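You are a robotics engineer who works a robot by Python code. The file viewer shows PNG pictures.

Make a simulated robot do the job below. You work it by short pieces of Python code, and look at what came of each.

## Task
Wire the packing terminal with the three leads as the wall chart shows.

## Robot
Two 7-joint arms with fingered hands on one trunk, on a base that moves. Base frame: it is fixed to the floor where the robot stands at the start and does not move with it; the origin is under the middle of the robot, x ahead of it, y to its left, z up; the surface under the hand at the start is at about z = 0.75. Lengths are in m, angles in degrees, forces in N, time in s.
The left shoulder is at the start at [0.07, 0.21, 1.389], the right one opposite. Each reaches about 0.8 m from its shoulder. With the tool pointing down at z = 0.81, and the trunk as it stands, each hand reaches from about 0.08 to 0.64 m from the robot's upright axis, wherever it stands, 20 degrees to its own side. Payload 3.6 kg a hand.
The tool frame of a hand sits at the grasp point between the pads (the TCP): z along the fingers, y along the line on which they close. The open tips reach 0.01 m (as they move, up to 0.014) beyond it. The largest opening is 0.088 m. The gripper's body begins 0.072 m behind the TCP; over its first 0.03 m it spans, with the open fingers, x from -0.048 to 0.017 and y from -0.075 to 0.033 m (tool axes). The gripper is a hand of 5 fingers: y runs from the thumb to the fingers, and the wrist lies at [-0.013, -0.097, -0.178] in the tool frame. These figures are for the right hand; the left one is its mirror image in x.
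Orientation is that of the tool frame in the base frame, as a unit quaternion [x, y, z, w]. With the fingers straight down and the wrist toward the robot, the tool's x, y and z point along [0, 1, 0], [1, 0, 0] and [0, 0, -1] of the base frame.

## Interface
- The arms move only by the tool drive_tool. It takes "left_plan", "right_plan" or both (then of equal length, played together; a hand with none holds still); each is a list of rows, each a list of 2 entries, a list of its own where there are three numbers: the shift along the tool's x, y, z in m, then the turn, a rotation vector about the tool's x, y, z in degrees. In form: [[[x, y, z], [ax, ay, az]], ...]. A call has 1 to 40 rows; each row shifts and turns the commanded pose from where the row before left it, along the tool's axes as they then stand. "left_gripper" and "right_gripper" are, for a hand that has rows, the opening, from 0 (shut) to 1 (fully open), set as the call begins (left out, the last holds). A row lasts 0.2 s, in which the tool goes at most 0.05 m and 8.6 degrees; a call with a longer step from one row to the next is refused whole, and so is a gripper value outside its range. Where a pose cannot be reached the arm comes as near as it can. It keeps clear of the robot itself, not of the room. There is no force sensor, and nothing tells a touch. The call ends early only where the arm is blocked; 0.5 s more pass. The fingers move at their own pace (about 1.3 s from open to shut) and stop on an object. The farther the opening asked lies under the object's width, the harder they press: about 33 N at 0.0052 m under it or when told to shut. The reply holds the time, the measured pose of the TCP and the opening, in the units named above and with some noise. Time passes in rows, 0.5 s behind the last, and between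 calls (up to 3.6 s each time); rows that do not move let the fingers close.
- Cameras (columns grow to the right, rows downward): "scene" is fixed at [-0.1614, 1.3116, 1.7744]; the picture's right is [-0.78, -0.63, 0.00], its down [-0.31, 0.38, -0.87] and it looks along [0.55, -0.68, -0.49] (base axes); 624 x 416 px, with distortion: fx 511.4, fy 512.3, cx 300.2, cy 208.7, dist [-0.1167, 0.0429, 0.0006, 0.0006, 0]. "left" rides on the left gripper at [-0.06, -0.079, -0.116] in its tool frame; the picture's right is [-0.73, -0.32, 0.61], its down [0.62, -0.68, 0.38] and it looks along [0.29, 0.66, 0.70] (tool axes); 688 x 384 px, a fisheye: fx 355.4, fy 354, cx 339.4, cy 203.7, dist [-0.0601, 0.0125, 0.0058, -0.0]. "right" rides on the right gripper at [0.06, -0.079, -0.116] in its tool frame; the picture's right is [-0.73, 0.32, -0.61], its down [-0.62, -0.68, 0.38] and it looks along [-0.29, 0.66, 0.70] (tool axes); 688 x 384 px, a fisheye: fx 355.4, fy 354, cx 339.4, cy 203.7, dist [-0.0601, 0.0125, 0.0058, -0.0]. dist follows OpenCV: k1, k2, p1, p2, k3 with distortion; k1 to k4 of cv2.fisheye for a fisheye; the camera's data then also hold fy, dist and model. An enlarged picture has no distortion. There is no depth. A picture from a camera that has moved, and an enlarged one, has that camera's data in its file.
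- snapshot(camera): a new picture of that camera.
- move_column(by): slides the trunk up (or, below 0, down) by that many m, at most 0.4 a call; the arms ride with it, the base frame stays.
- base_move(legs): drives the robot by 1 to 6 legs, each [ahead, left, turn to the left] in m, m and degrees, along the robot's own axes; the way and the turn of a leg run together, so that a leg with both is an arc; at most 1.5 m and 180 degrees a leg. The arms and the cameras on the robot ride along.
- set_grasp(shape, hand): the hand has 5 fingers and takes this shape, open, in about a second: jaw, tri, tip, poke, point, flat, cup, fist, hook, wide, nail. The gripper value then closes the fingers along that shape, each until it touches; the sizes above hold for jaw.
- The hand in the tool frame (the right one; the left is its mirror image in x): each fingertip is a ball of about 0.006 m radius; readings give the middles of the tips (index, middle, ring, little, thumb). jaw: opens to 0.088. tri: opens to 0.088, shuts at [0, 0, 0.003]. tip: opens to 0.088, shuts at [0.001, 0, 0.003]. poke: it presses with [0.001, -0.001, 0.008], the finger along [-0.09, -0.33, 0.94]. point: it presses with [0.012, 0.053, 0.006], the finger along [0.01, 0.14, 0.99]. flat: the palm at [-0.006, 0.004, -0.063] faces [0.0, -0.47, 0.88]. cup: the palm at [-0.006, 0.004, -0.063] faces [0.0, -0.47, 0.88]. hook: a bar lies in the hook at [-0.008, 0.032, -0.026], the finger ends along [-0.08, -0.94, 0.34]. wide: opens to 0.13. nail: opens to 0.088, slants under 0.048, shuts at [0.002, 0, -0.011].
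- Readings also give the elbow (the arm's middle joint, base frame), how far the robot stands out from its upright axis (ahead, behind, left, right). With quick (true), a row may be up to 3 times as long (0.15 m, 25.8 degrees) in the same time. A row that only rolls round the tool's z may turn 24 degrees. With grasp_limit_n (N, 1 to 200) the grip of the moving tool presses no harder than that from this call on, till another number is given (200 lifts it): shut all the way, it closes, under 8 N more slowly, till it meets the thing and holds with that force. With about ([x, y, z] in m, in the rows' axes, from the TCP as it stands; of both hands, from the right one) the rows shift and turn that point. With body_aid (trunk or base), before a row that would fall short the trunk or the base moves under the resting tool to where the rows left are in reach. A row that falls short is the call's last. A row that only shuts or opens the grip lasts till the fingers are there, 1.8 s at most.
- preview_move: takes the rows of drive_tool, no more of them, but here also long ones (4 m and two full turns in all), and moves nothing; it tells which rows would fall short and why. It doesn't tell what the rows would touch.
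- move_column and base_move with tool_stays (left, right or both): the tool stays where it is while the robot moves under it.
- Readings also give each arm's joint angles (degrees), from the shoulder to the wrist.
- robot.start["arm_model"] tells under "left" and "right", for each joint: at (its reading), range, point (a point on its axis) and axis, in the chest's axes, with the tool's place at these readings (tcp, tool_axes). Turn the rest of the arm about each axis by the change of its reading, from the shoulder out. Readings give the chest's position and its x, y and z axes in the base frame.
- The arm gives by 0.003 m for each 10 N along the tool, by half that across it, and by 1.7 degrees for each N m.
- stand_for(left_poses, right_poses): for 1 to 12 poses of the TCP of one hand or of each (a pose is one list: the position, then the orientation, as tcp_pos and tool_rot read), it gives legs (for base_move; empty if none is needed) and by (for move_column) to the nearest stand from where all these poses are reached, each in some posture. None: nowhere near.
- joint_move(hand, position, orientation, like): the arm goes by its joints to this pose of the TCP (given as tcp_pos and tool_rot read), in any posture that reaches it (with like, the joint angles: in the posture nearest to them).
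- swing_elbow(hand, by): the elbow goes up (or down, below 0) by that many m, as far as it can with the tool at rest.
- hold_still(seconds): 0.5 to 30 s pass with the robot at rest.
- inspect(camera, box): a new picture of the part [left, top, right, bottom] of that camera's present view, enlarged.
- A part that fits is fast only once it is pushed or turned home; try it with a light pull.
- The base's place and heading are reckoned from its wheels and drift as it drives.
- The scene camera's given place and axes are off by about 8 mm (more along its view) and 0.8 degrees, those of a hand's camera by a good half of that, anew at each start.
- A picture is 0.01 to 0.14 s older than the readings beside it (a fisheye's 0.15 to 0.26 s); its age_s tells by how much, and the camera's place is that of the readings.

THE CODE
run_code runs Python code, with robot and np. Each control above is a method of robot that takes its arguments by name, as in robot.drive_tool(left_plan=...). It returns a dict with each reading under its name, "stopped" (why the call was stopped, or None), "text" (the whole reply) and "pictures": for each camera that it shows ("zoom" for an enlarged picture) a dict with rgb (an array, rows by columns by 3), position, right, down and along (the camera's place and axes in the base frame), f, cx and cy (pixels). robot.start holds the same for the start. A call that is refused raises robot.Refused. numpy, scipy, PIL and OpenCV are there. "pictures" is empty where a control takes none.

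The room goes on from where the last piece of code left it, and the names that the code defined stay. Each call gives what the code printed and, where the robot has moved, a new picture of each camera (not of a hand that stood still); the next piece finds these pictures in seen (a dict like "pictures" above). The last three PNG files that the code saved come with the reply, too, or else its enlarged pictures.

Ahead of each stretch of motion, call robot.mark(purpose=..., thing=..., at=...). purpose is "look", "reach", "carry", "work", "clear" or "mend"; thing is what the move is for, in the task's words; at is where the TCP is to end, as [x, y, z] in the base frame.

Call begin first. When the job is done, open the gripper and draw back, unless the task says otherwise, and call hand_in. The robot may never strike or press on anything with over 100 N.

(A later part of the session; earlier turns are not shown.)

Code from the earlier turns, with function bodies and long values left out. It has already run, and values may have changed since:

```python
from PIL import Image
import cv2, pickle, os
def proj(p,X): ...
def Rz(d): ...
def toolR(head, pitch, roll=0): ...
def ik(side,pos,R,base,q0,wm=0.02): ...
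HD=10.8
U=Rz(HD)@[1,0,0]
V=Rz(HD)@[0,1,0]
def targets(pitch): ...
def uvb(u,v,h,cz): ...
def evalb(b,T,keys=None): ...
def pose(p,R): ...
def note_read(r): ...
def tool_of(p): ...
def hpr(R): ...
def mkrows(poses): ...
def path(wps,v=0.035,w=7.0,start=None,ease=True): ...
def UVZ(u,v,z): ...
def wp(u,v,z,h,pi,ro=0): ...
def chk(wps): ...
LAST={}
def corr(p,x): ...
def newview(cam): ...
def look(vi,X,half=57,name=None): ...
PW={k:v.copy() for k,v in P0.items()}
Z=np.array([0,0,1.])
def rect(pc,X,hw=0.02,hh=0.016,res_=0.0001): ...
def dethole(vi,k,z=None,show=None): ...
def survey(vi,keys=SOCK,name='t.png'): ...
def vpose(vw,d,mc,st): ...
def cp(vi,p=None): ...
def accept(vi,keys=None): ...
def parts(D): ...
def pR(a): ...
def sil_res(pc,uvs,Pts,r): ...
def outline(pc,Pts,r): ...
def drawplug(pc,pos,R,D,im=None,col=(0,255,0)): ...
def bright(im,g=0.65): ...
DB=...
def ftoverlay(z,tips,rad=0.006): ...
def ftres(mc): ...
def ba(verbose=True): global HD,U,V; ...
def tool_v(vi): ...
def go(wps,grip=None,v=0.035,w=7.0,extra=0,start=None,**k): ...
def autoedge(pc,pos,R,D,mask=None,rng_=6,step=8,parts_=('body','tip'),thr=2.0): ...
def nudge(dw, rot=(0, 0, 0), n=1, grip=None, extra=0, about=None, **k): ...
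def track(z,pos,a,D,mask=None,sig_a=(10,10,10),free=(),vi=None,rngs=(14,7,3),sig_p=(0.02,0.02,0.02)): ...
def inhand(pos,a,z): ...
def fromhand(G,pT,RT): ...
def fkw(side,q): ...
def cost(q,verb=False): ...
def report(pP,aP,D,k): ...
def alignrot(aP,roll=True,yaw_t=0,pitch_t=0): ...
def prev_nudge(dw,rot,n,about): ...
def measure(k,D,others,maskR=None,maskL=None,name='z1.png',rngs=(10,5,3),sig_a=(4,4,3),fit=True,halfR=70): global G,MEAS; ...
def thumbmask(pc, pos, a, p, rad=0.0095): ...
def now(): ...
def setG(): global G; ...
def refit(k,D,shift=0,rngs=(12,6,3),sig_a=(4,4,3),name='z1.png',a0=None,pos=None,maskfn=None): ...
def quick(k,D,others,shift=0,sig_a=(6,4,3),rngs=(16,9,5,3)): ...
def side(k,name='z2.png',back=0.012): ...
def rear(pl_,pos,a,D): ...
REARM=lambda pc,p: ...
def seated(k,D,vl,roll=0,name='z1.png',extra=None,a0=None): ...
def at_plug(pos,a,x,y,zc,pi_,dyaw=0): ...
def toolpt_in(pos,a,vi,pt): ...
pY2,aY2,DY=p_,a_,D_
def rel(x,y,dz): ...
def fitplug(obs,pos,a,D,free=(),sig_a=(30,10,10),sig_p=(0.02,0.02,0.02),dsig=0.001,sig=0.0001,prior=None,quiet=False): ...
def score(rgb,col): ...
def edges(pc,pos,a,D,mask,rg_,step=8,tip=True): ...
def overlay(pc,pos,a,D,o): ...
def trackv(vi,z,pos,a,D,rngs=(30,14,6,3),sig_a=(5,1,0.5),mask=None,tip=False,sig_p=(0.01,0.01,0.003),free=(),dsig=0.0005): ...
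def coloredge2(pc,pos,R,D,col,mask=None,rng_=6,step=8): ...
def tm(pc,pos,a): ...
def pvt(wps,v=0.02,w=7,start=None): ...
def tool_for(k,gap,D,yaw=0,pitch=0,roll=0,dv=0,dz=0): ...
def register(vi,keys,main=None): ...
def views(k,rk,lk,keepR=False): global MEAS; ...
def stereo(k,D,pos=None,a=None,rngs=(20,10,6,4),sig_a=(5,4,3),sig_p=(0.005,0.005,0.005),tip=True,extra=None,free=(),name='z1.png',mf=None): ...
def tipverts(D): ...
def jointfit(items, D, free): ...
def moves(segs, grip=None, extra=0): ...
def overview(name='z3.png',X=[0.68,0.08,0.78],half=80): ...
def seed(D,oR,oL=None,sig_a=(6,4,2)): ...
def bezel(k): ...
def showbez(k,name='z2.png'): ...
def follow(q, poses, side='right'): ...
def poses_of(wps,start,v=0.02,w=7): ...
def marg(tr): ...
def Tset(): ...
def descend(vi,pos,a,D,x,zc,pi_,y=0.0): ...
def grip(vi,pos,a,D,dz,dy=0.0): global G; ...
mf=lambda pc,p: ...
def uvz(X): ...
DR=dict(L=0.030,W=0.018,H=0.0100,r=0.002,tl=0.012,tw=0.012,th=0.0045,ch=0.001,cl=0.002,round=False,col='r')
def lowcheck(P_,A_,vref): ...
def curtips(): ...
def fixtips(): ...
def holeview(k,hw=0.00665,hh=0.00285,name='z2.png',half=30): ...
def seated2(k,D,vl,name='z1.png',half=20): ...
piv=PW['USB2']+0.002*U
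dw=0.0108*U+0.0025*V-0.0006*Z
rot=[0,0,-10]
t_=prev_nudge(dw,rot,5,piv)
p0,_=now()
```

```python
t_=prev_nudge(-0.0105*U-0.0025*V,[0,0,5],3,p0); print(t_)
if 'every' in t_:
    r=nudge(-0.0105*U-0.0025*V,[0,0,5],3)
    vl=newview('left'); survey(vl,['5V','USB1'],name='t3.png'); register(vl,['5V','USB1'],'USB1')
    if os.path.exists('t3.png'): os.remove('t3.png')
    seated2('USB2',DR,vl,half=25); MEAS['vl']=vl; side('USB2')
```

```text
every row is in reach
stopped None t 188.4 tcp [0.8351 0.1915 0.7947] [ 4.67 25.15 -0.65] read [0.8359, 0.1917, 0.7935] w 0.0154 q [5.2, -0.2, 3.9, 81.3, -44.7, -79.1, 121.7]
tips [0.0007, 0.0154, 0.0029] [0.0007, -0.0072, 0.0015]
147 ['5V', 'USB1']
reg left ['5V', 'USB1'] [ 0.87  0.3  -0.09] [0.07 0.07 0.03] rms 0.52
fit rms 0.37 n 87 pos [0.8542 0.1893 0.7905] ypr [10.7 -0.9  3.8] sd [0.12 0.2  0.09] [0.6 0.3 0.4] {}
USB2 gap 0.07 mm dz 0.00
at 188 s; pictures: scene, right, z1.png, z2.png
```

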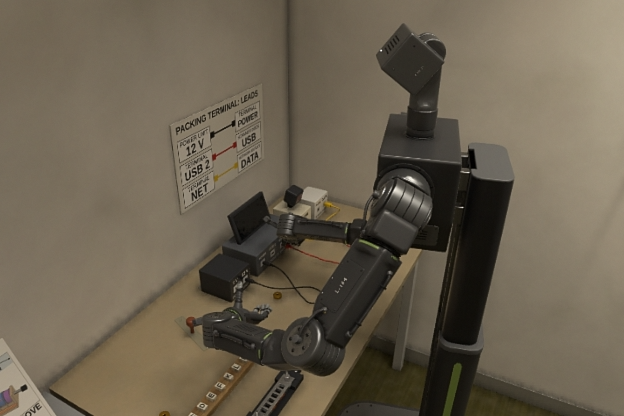

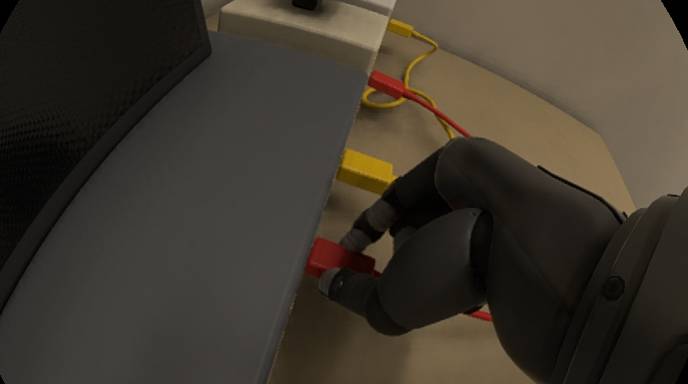

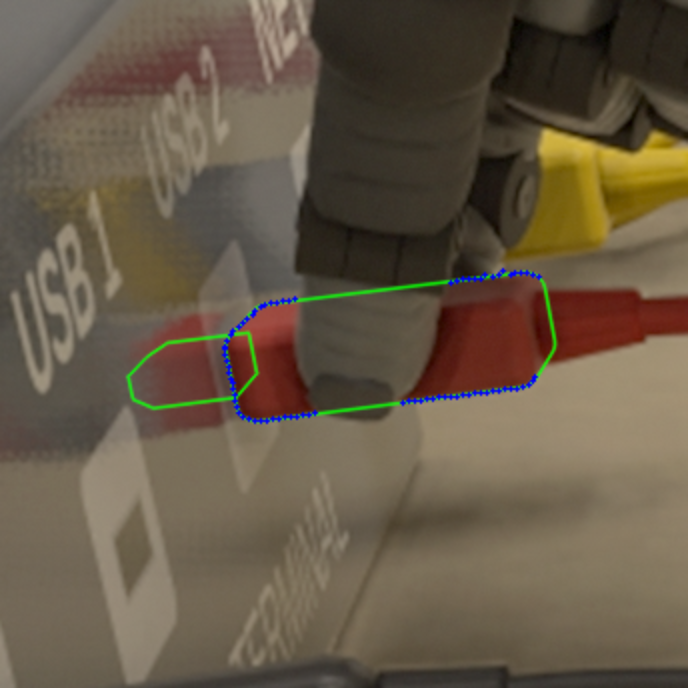

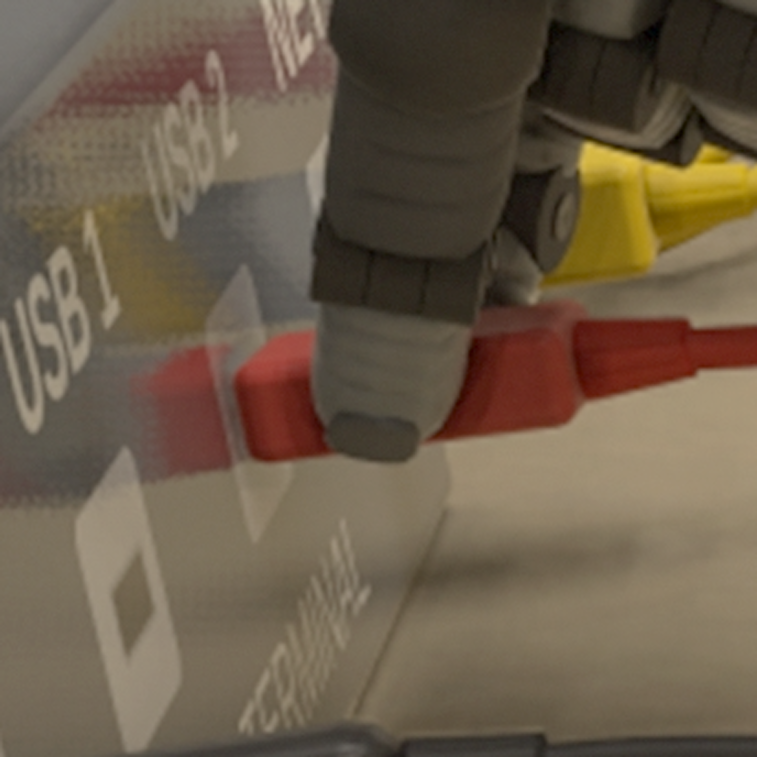

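```python
st=now(); q0=LAST['r']['right_joint angles']; u0,v0,z0=uvz(st[0]); h0,p0_,r0_=hpr(st[1])
W_=[wp(u0-0.018,v0-0.002,z0+0.032,h0+8,p0_+6,r0_), wp(0.76,-0.01,0.875,32,32,0), wp(0.68,-0.05,0.91,52,34,0)]
tr=follow(q0,poses_of(W_,st,0.025,7)); m=marg(tr); print(len(tr),m[0].round(0),np.array([q for q,e in tr]).round(0))
n,t_=pvt(W_,0.025,7); print(n,t_)
if 'every' in t_:
    robot.mark(purpose='clear',thing='red plug in TERMINAL USB 2',at=[float(a) for a in W_[-1][:3]])
    rows=[[[0,0,0],[0,0,0]]]+path(W_[:1],v=0.02,w=7)
    r=robot.drive_tool(right_plan=rows,right_gripper=0.42); LAST['r']=r
    print(r['stopped'],r['right_width'],r['right_joint angles'])
    n,t_=pvt(W_[1:],0.03,7); print(n,t_)
    if 'every' in t_: r=go(W_[1:],grip=1.0,v=0.03,w=7,extra=1)
```

```text
11 [  6.  23. 128.  10. 119.   3.  51.] [[  2.   0.   3.  86. -45. -78. 121.]
 [ -4.   2.   2.  96. -43. -75. 118.]
 [-10.   4.   2. 104. -40. -73. 113.]
 [-15.   6.   3. 111. -35. -72. 110.]
 [-21.   9.   4. 116. -31. -70. 107.]
 [-27.  12.   5. 121. -26. -67. 104.]
 [-33.  15.   7. 126. -22. -63. 103.]
 [-40.  18.  10. 129. -17. -58. 102.]
 [-48.  21.  13. 132. -13. -52. 102.]
 [-55.  24.  17. 134.  -9. -45. 102.]
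 [-60.  26.  19. 134.  -8. -40. 101.]]
11 every row is in reach
None 0.0391 [-4.5, 1.6, 2.4, 96.4, -42.6, -74.9, 117.1]
8 every row is in reach
stopped None t 192.7 tcp [0.677  0.0836 0.9096] [52.05 34.24 -0.24] read [0.6764, 0.0845, 0.9078] w 0.0785 q [-59.5, 27.3, 18.4, 133.4, -9.7, -40.2, 104.8] chest 1.2995
tips [0.0002, 0.0507, 0.0016] [0.0001, -0.0503, 0.0003]
at 193 s; pictures: scene, right
```

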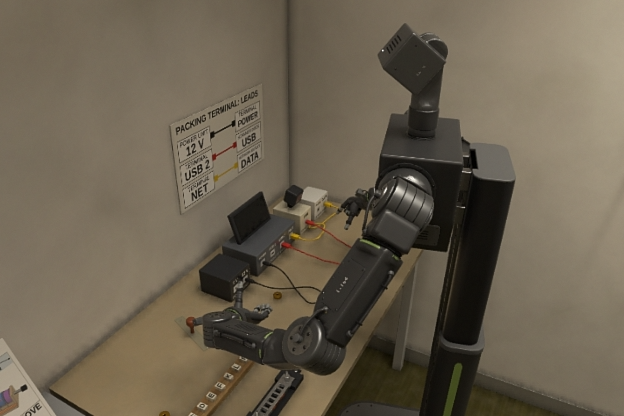

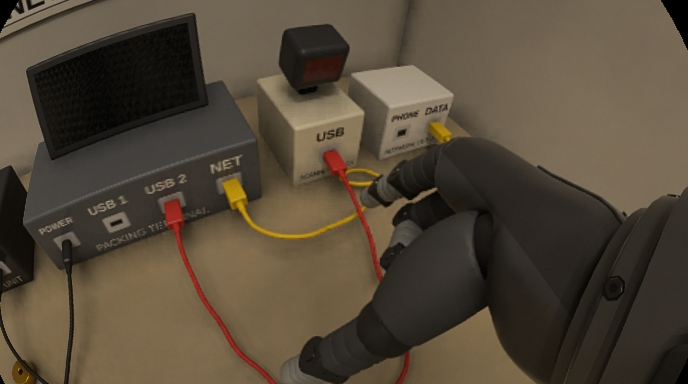

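```python
vl=newview('left'); survey(vl,['5V','USB1','PHONE'],name='t3.png'); register(vl,['5V','USB1','PHONE'],'USB1')
if os.path.exists('t3.png'): os.remove('t3.png')
print(PW.keys())
k12=[k for k in PW if '12' in k][0]
tiles=[]
for k,D,half in ((k12,DB,45),('POWER',DB,35),('USB2',DR,25),('NET',DY,22),('DOCK',DR,18),('DATA',DY,15)):
    zl=look(vl,PW[k]-0.012*U,half=half); pc=cp(vl,zl); pos=PW[k].copy(); a=[HD,0,0]
    for rg_ in (8,4):
        o=edges(pc,pos,a,D,None,rg_,step=3,tip=False)
        pos,a,_=fitplug([(pc,o)],pos,a,D,sig_a=(0.7,3,2),sig_p=(0.002,0.0002,0.002),prior=(PW[k],[HD,0,0]),quiet=True)
    print(k,'gap %.2f mm'%((PW[k]-pos)@U*1e3),'dz %.2f'%((pos-PW[k])[2]*1e3),np.round(a,1))
    tiles.append(cv2.resize(bright(zl['rgb'])[144:544,144:544][::-1,::-1],(450,450),interpolation=cv2.INTER_CUBIC))
Image.fromarray(np.vstack([np.hstack(tiles[:3]),np.hstack(tiles[3:])])).save('z1.png')
z=robot.inspect(camera='scene',box=[160,75,400,335])['pictures']['zoom']; print(z['rgb'].shape)
za=robot.inspect(camera='scene',box=[150,80,290,215])['pictures']['zoom']; zb_=robot.inspect(camera='scene',box=[195,180,375,320])['pictures']['zoom']
Image.fromarray(bright(za['rgb'])).resize((900,int(900*za['rgb'].shape[0]/za['rgb'].shape[1]))).save('z2.png')
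Image.fromarray(bright(zb_['rgb'])).resize((1200,int(1200*zb_['rgb'].shape[0]/zb_['rgb'].shape[1]))).save('z3.png')
r=LAST['r']; print({k:r[k] for k in r if k.startswith('left')})
```

```text
148 ['5V', 'USB1', 'PHONE']
reg left ['5V', 'USB1', 'PHONE'] [ 0.29 -0.79 -0.25] [-0.02  0.12 -0.01] rms 0.57
dict_keys(['NET', 'USB2', 'USB1', 'POWER', '12V', '5V', 'DOCK', 'PHONE', 'DATA', 'brass', 'termBR', 'termBL', 'dockBR', 'dockBL', 'dockTL', 'dockTR', 'B1tip', 'B2tip', 'B1boot', 'B2boot', 'Y1BL_0', 'Y1BR_0', 'Y1FL_0', 'Y1FR_0', 'Y2BL_0', 'Y2BR_0', 'Y2FL_0', 'Y2FR_0'])
12V gap -0.27 mm dz -0.47 [11.1 -1.4  3.1]
POWER gap 0.12 mm dz -0.09 [11.6 -0.2 16.4]
USB2 gap 0.40 mm dz -0.11 [10.3 -1.   2.6]
NET gap 0.59 mm dz 0.06 [11.6 -0.8  0.1]
DOCK gap 0.65 mm dz -0.51 [10.7 -3.8  1.4]
DATA gap 0.69 mm dz -0.33 [11.  -0.5  0.9]
(414, 624, 3)
{'left_tcp_pos': [0.6201, 0.5749, 0.9192], 'left_tool_rot': [0.313, -0.549, 0.774, -0.035], 'left_width': 0.0877, 'left_shape': 'jaw', 'left_fingertips': [[-0.0045, 0.0484, 0.002], [0.0086, 0.0501, 0.0033], [0.0235, 0.0501, 0.0002], [0.0359, 0.0482, -0.0159], [0.0, -0.0501, 0.0019]], 'left_joint angles': [27.0, 40.0, -52.2, 77.3, 122.6, -67.5, 106.5], 'left_elbow': [0.276, 0.7466, 1.083]}
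at 204 s; pictures: z1.png, z2.png, z3.png
```

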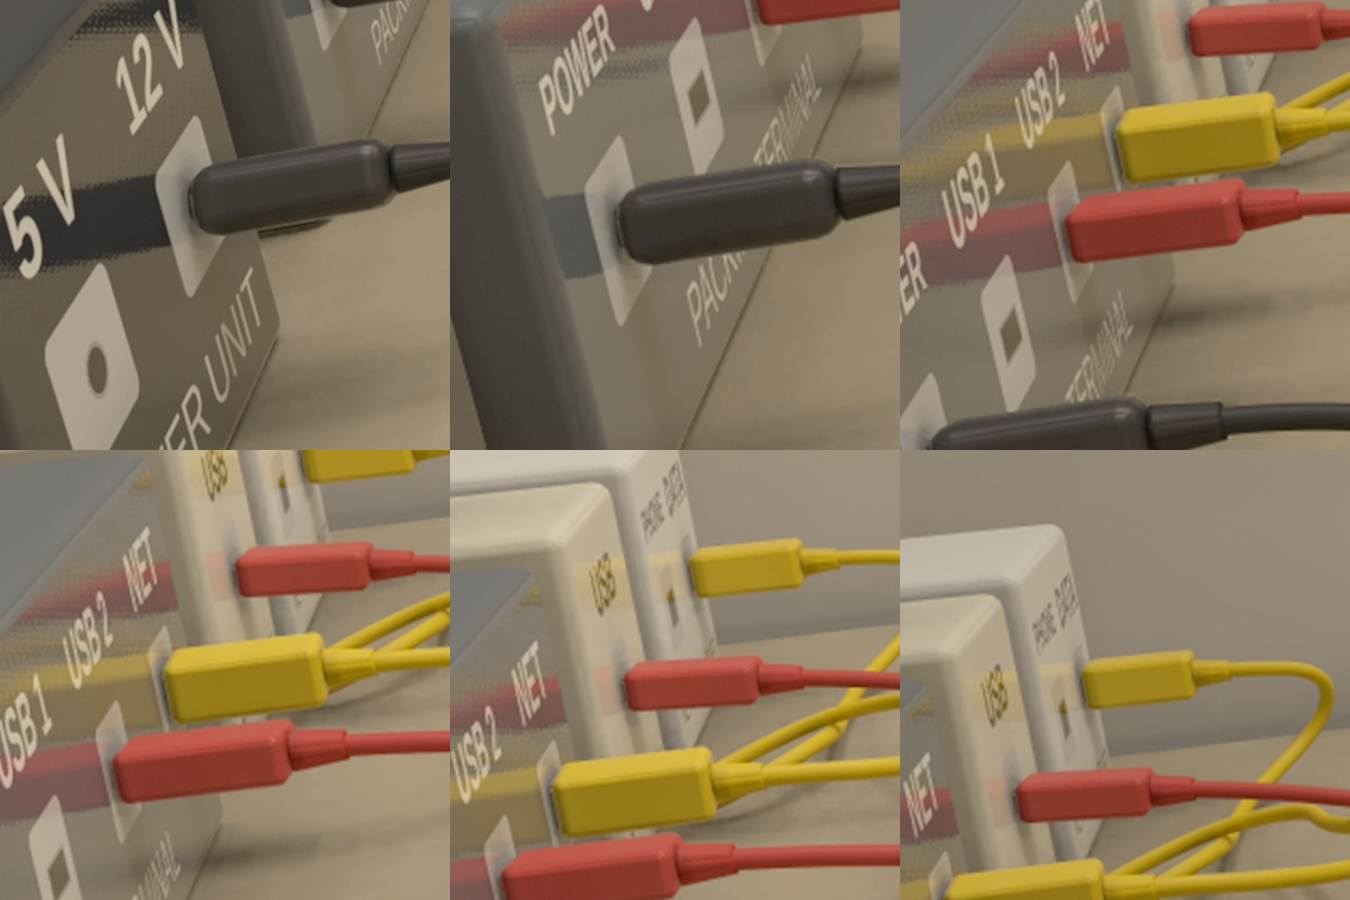

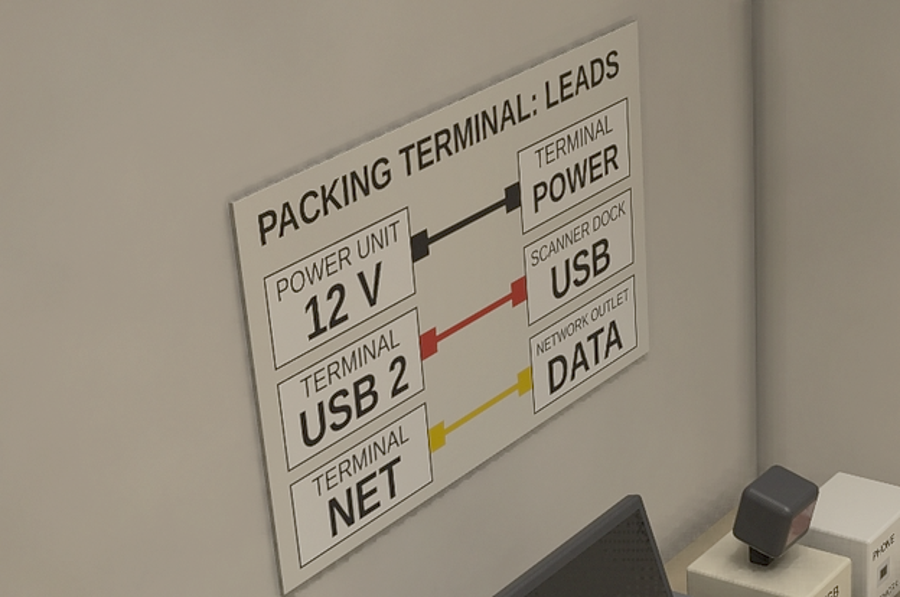

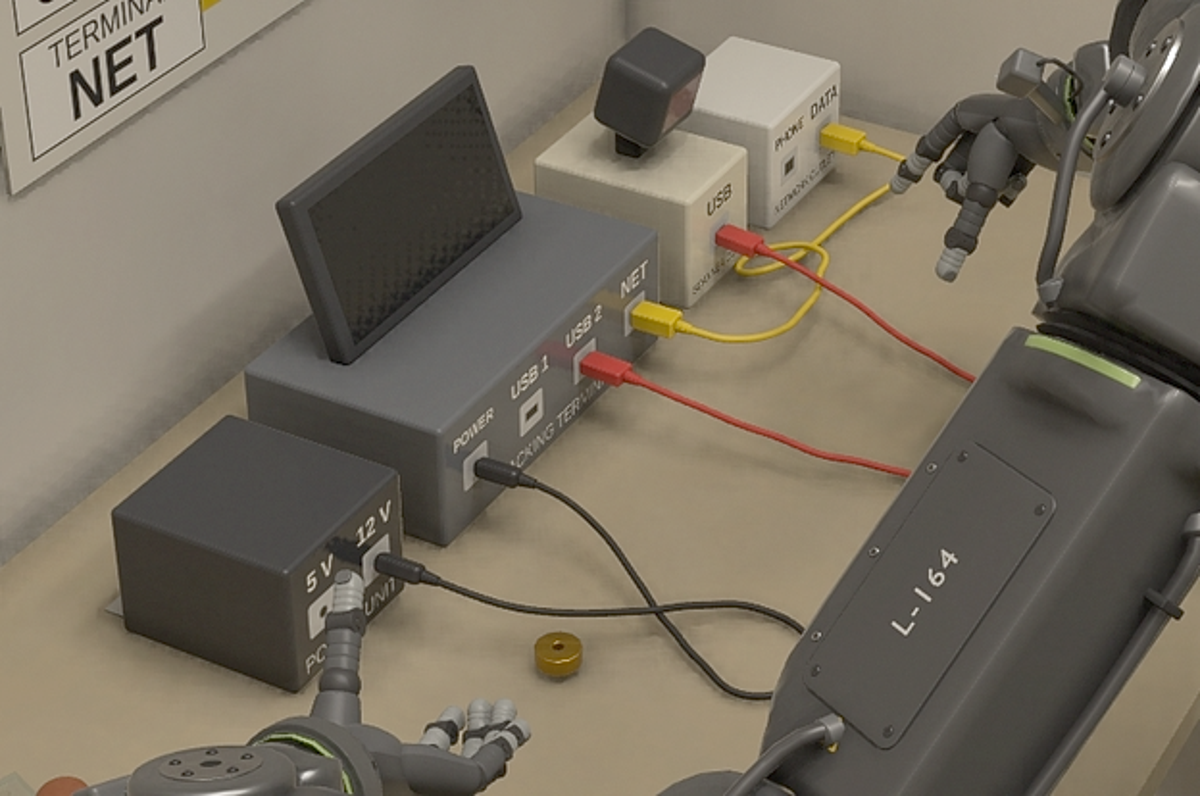

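```python
r=robot.hold_still(seconds=3)
vl=newview('left'); survey(vl,['5V','USB1','PHONE'],name='t3.png'); register(vl,['5V','USB1','PHONE'],'USB1')
if os.path.exists('t3.png'): os.remove('t3.png')
for k,D,half in (('12V',DB,45),('POWER',DB,35),('USB2',DR,25),('NET',DY,22),('DOCK',DR,18),('DATA',DY,15)):
    zl=look(vl,PW[k]-0.012*U,half=half); pc=cp(vl,zl); pos=PW[k].copy(); a=[HD,0,0]
    for rg_ in (8,4):
        o=edges(pc,pos,a,D,None,rg_,step=3,tip=False)
        pos,a,_=fitplug([(pc,o)],pos,a,D,sig_a=(0.7,3,2),sig_p=(0.002,0.0002,0.002),prior=(PW[k],[HD,0,0]),quiet=True)
    print(k,'gap %.2f mm'%((PW[k]-pos)@U*1e3),'dz %.2f'%((pos-PW[k])[2]*1e3),np.round(a,1))
z=look(vl,PW['brass'],half=25); im=bright(z['rgb']); q=proj(cp(vl,z),PW['brass']); cv2.drawMarker(im,(int(q[0]),int(q[1])),(0,255,0),cv2.MARKER_CROSS,14); Image.fromarray(im[::-1,::-1]).save('z1.png')
```

```text
149 ['5V', 'USB1', 'PHONE']
reg left ['5V', 'USB1', 'PHONE'] [ 0.29 -0.78 -0.26] [-0.02  0.12 -0.01] rms 0.55
12V gap -0.36 mm dz -0.47 [11.1 -1.4  3.5]
POWER gap 0.13 mm dz -0.08 [11.7 -0.2 16.5]
USB2 gap 0.40 mm dz -0.09 [10.4 -1.   2.6]
NET gap 0.54 mm dz 0.06 [11.4 -0.8  0.2]
DOCK gap 0.63 mm dz -0.47 [10.6 -3.9  1.5]
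DATA gap 0.60 mm dz -0.35 [10.9 -0.5  0.8]
at 219 s; pictures: scene, z1.png
```

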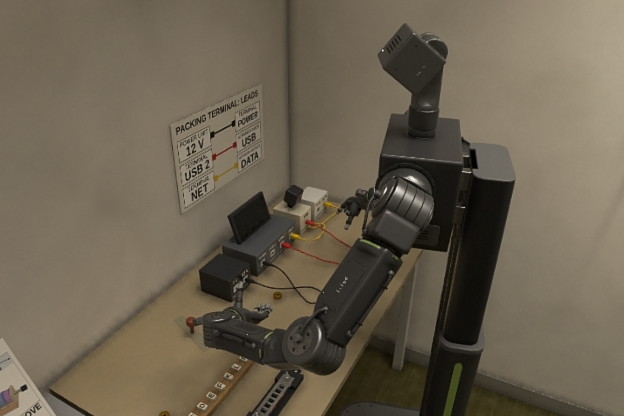

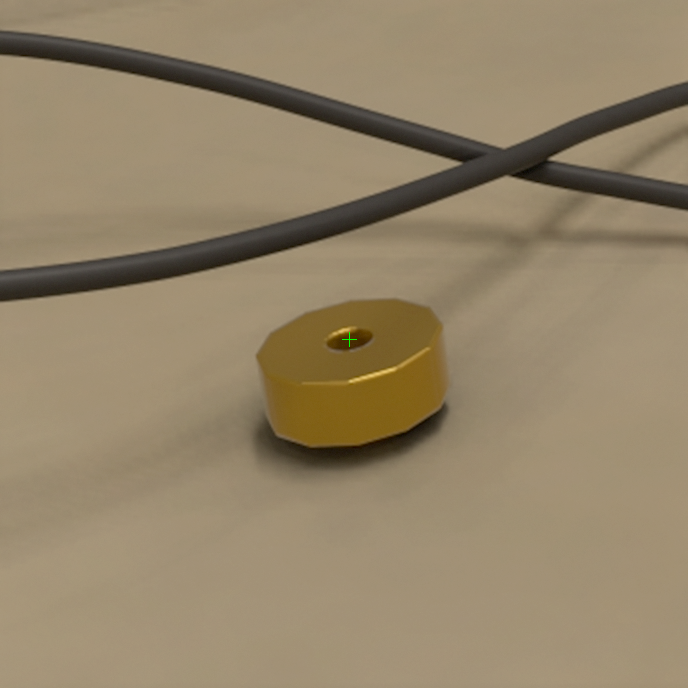

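Request:
hand_in()

```text
Handed in.
```

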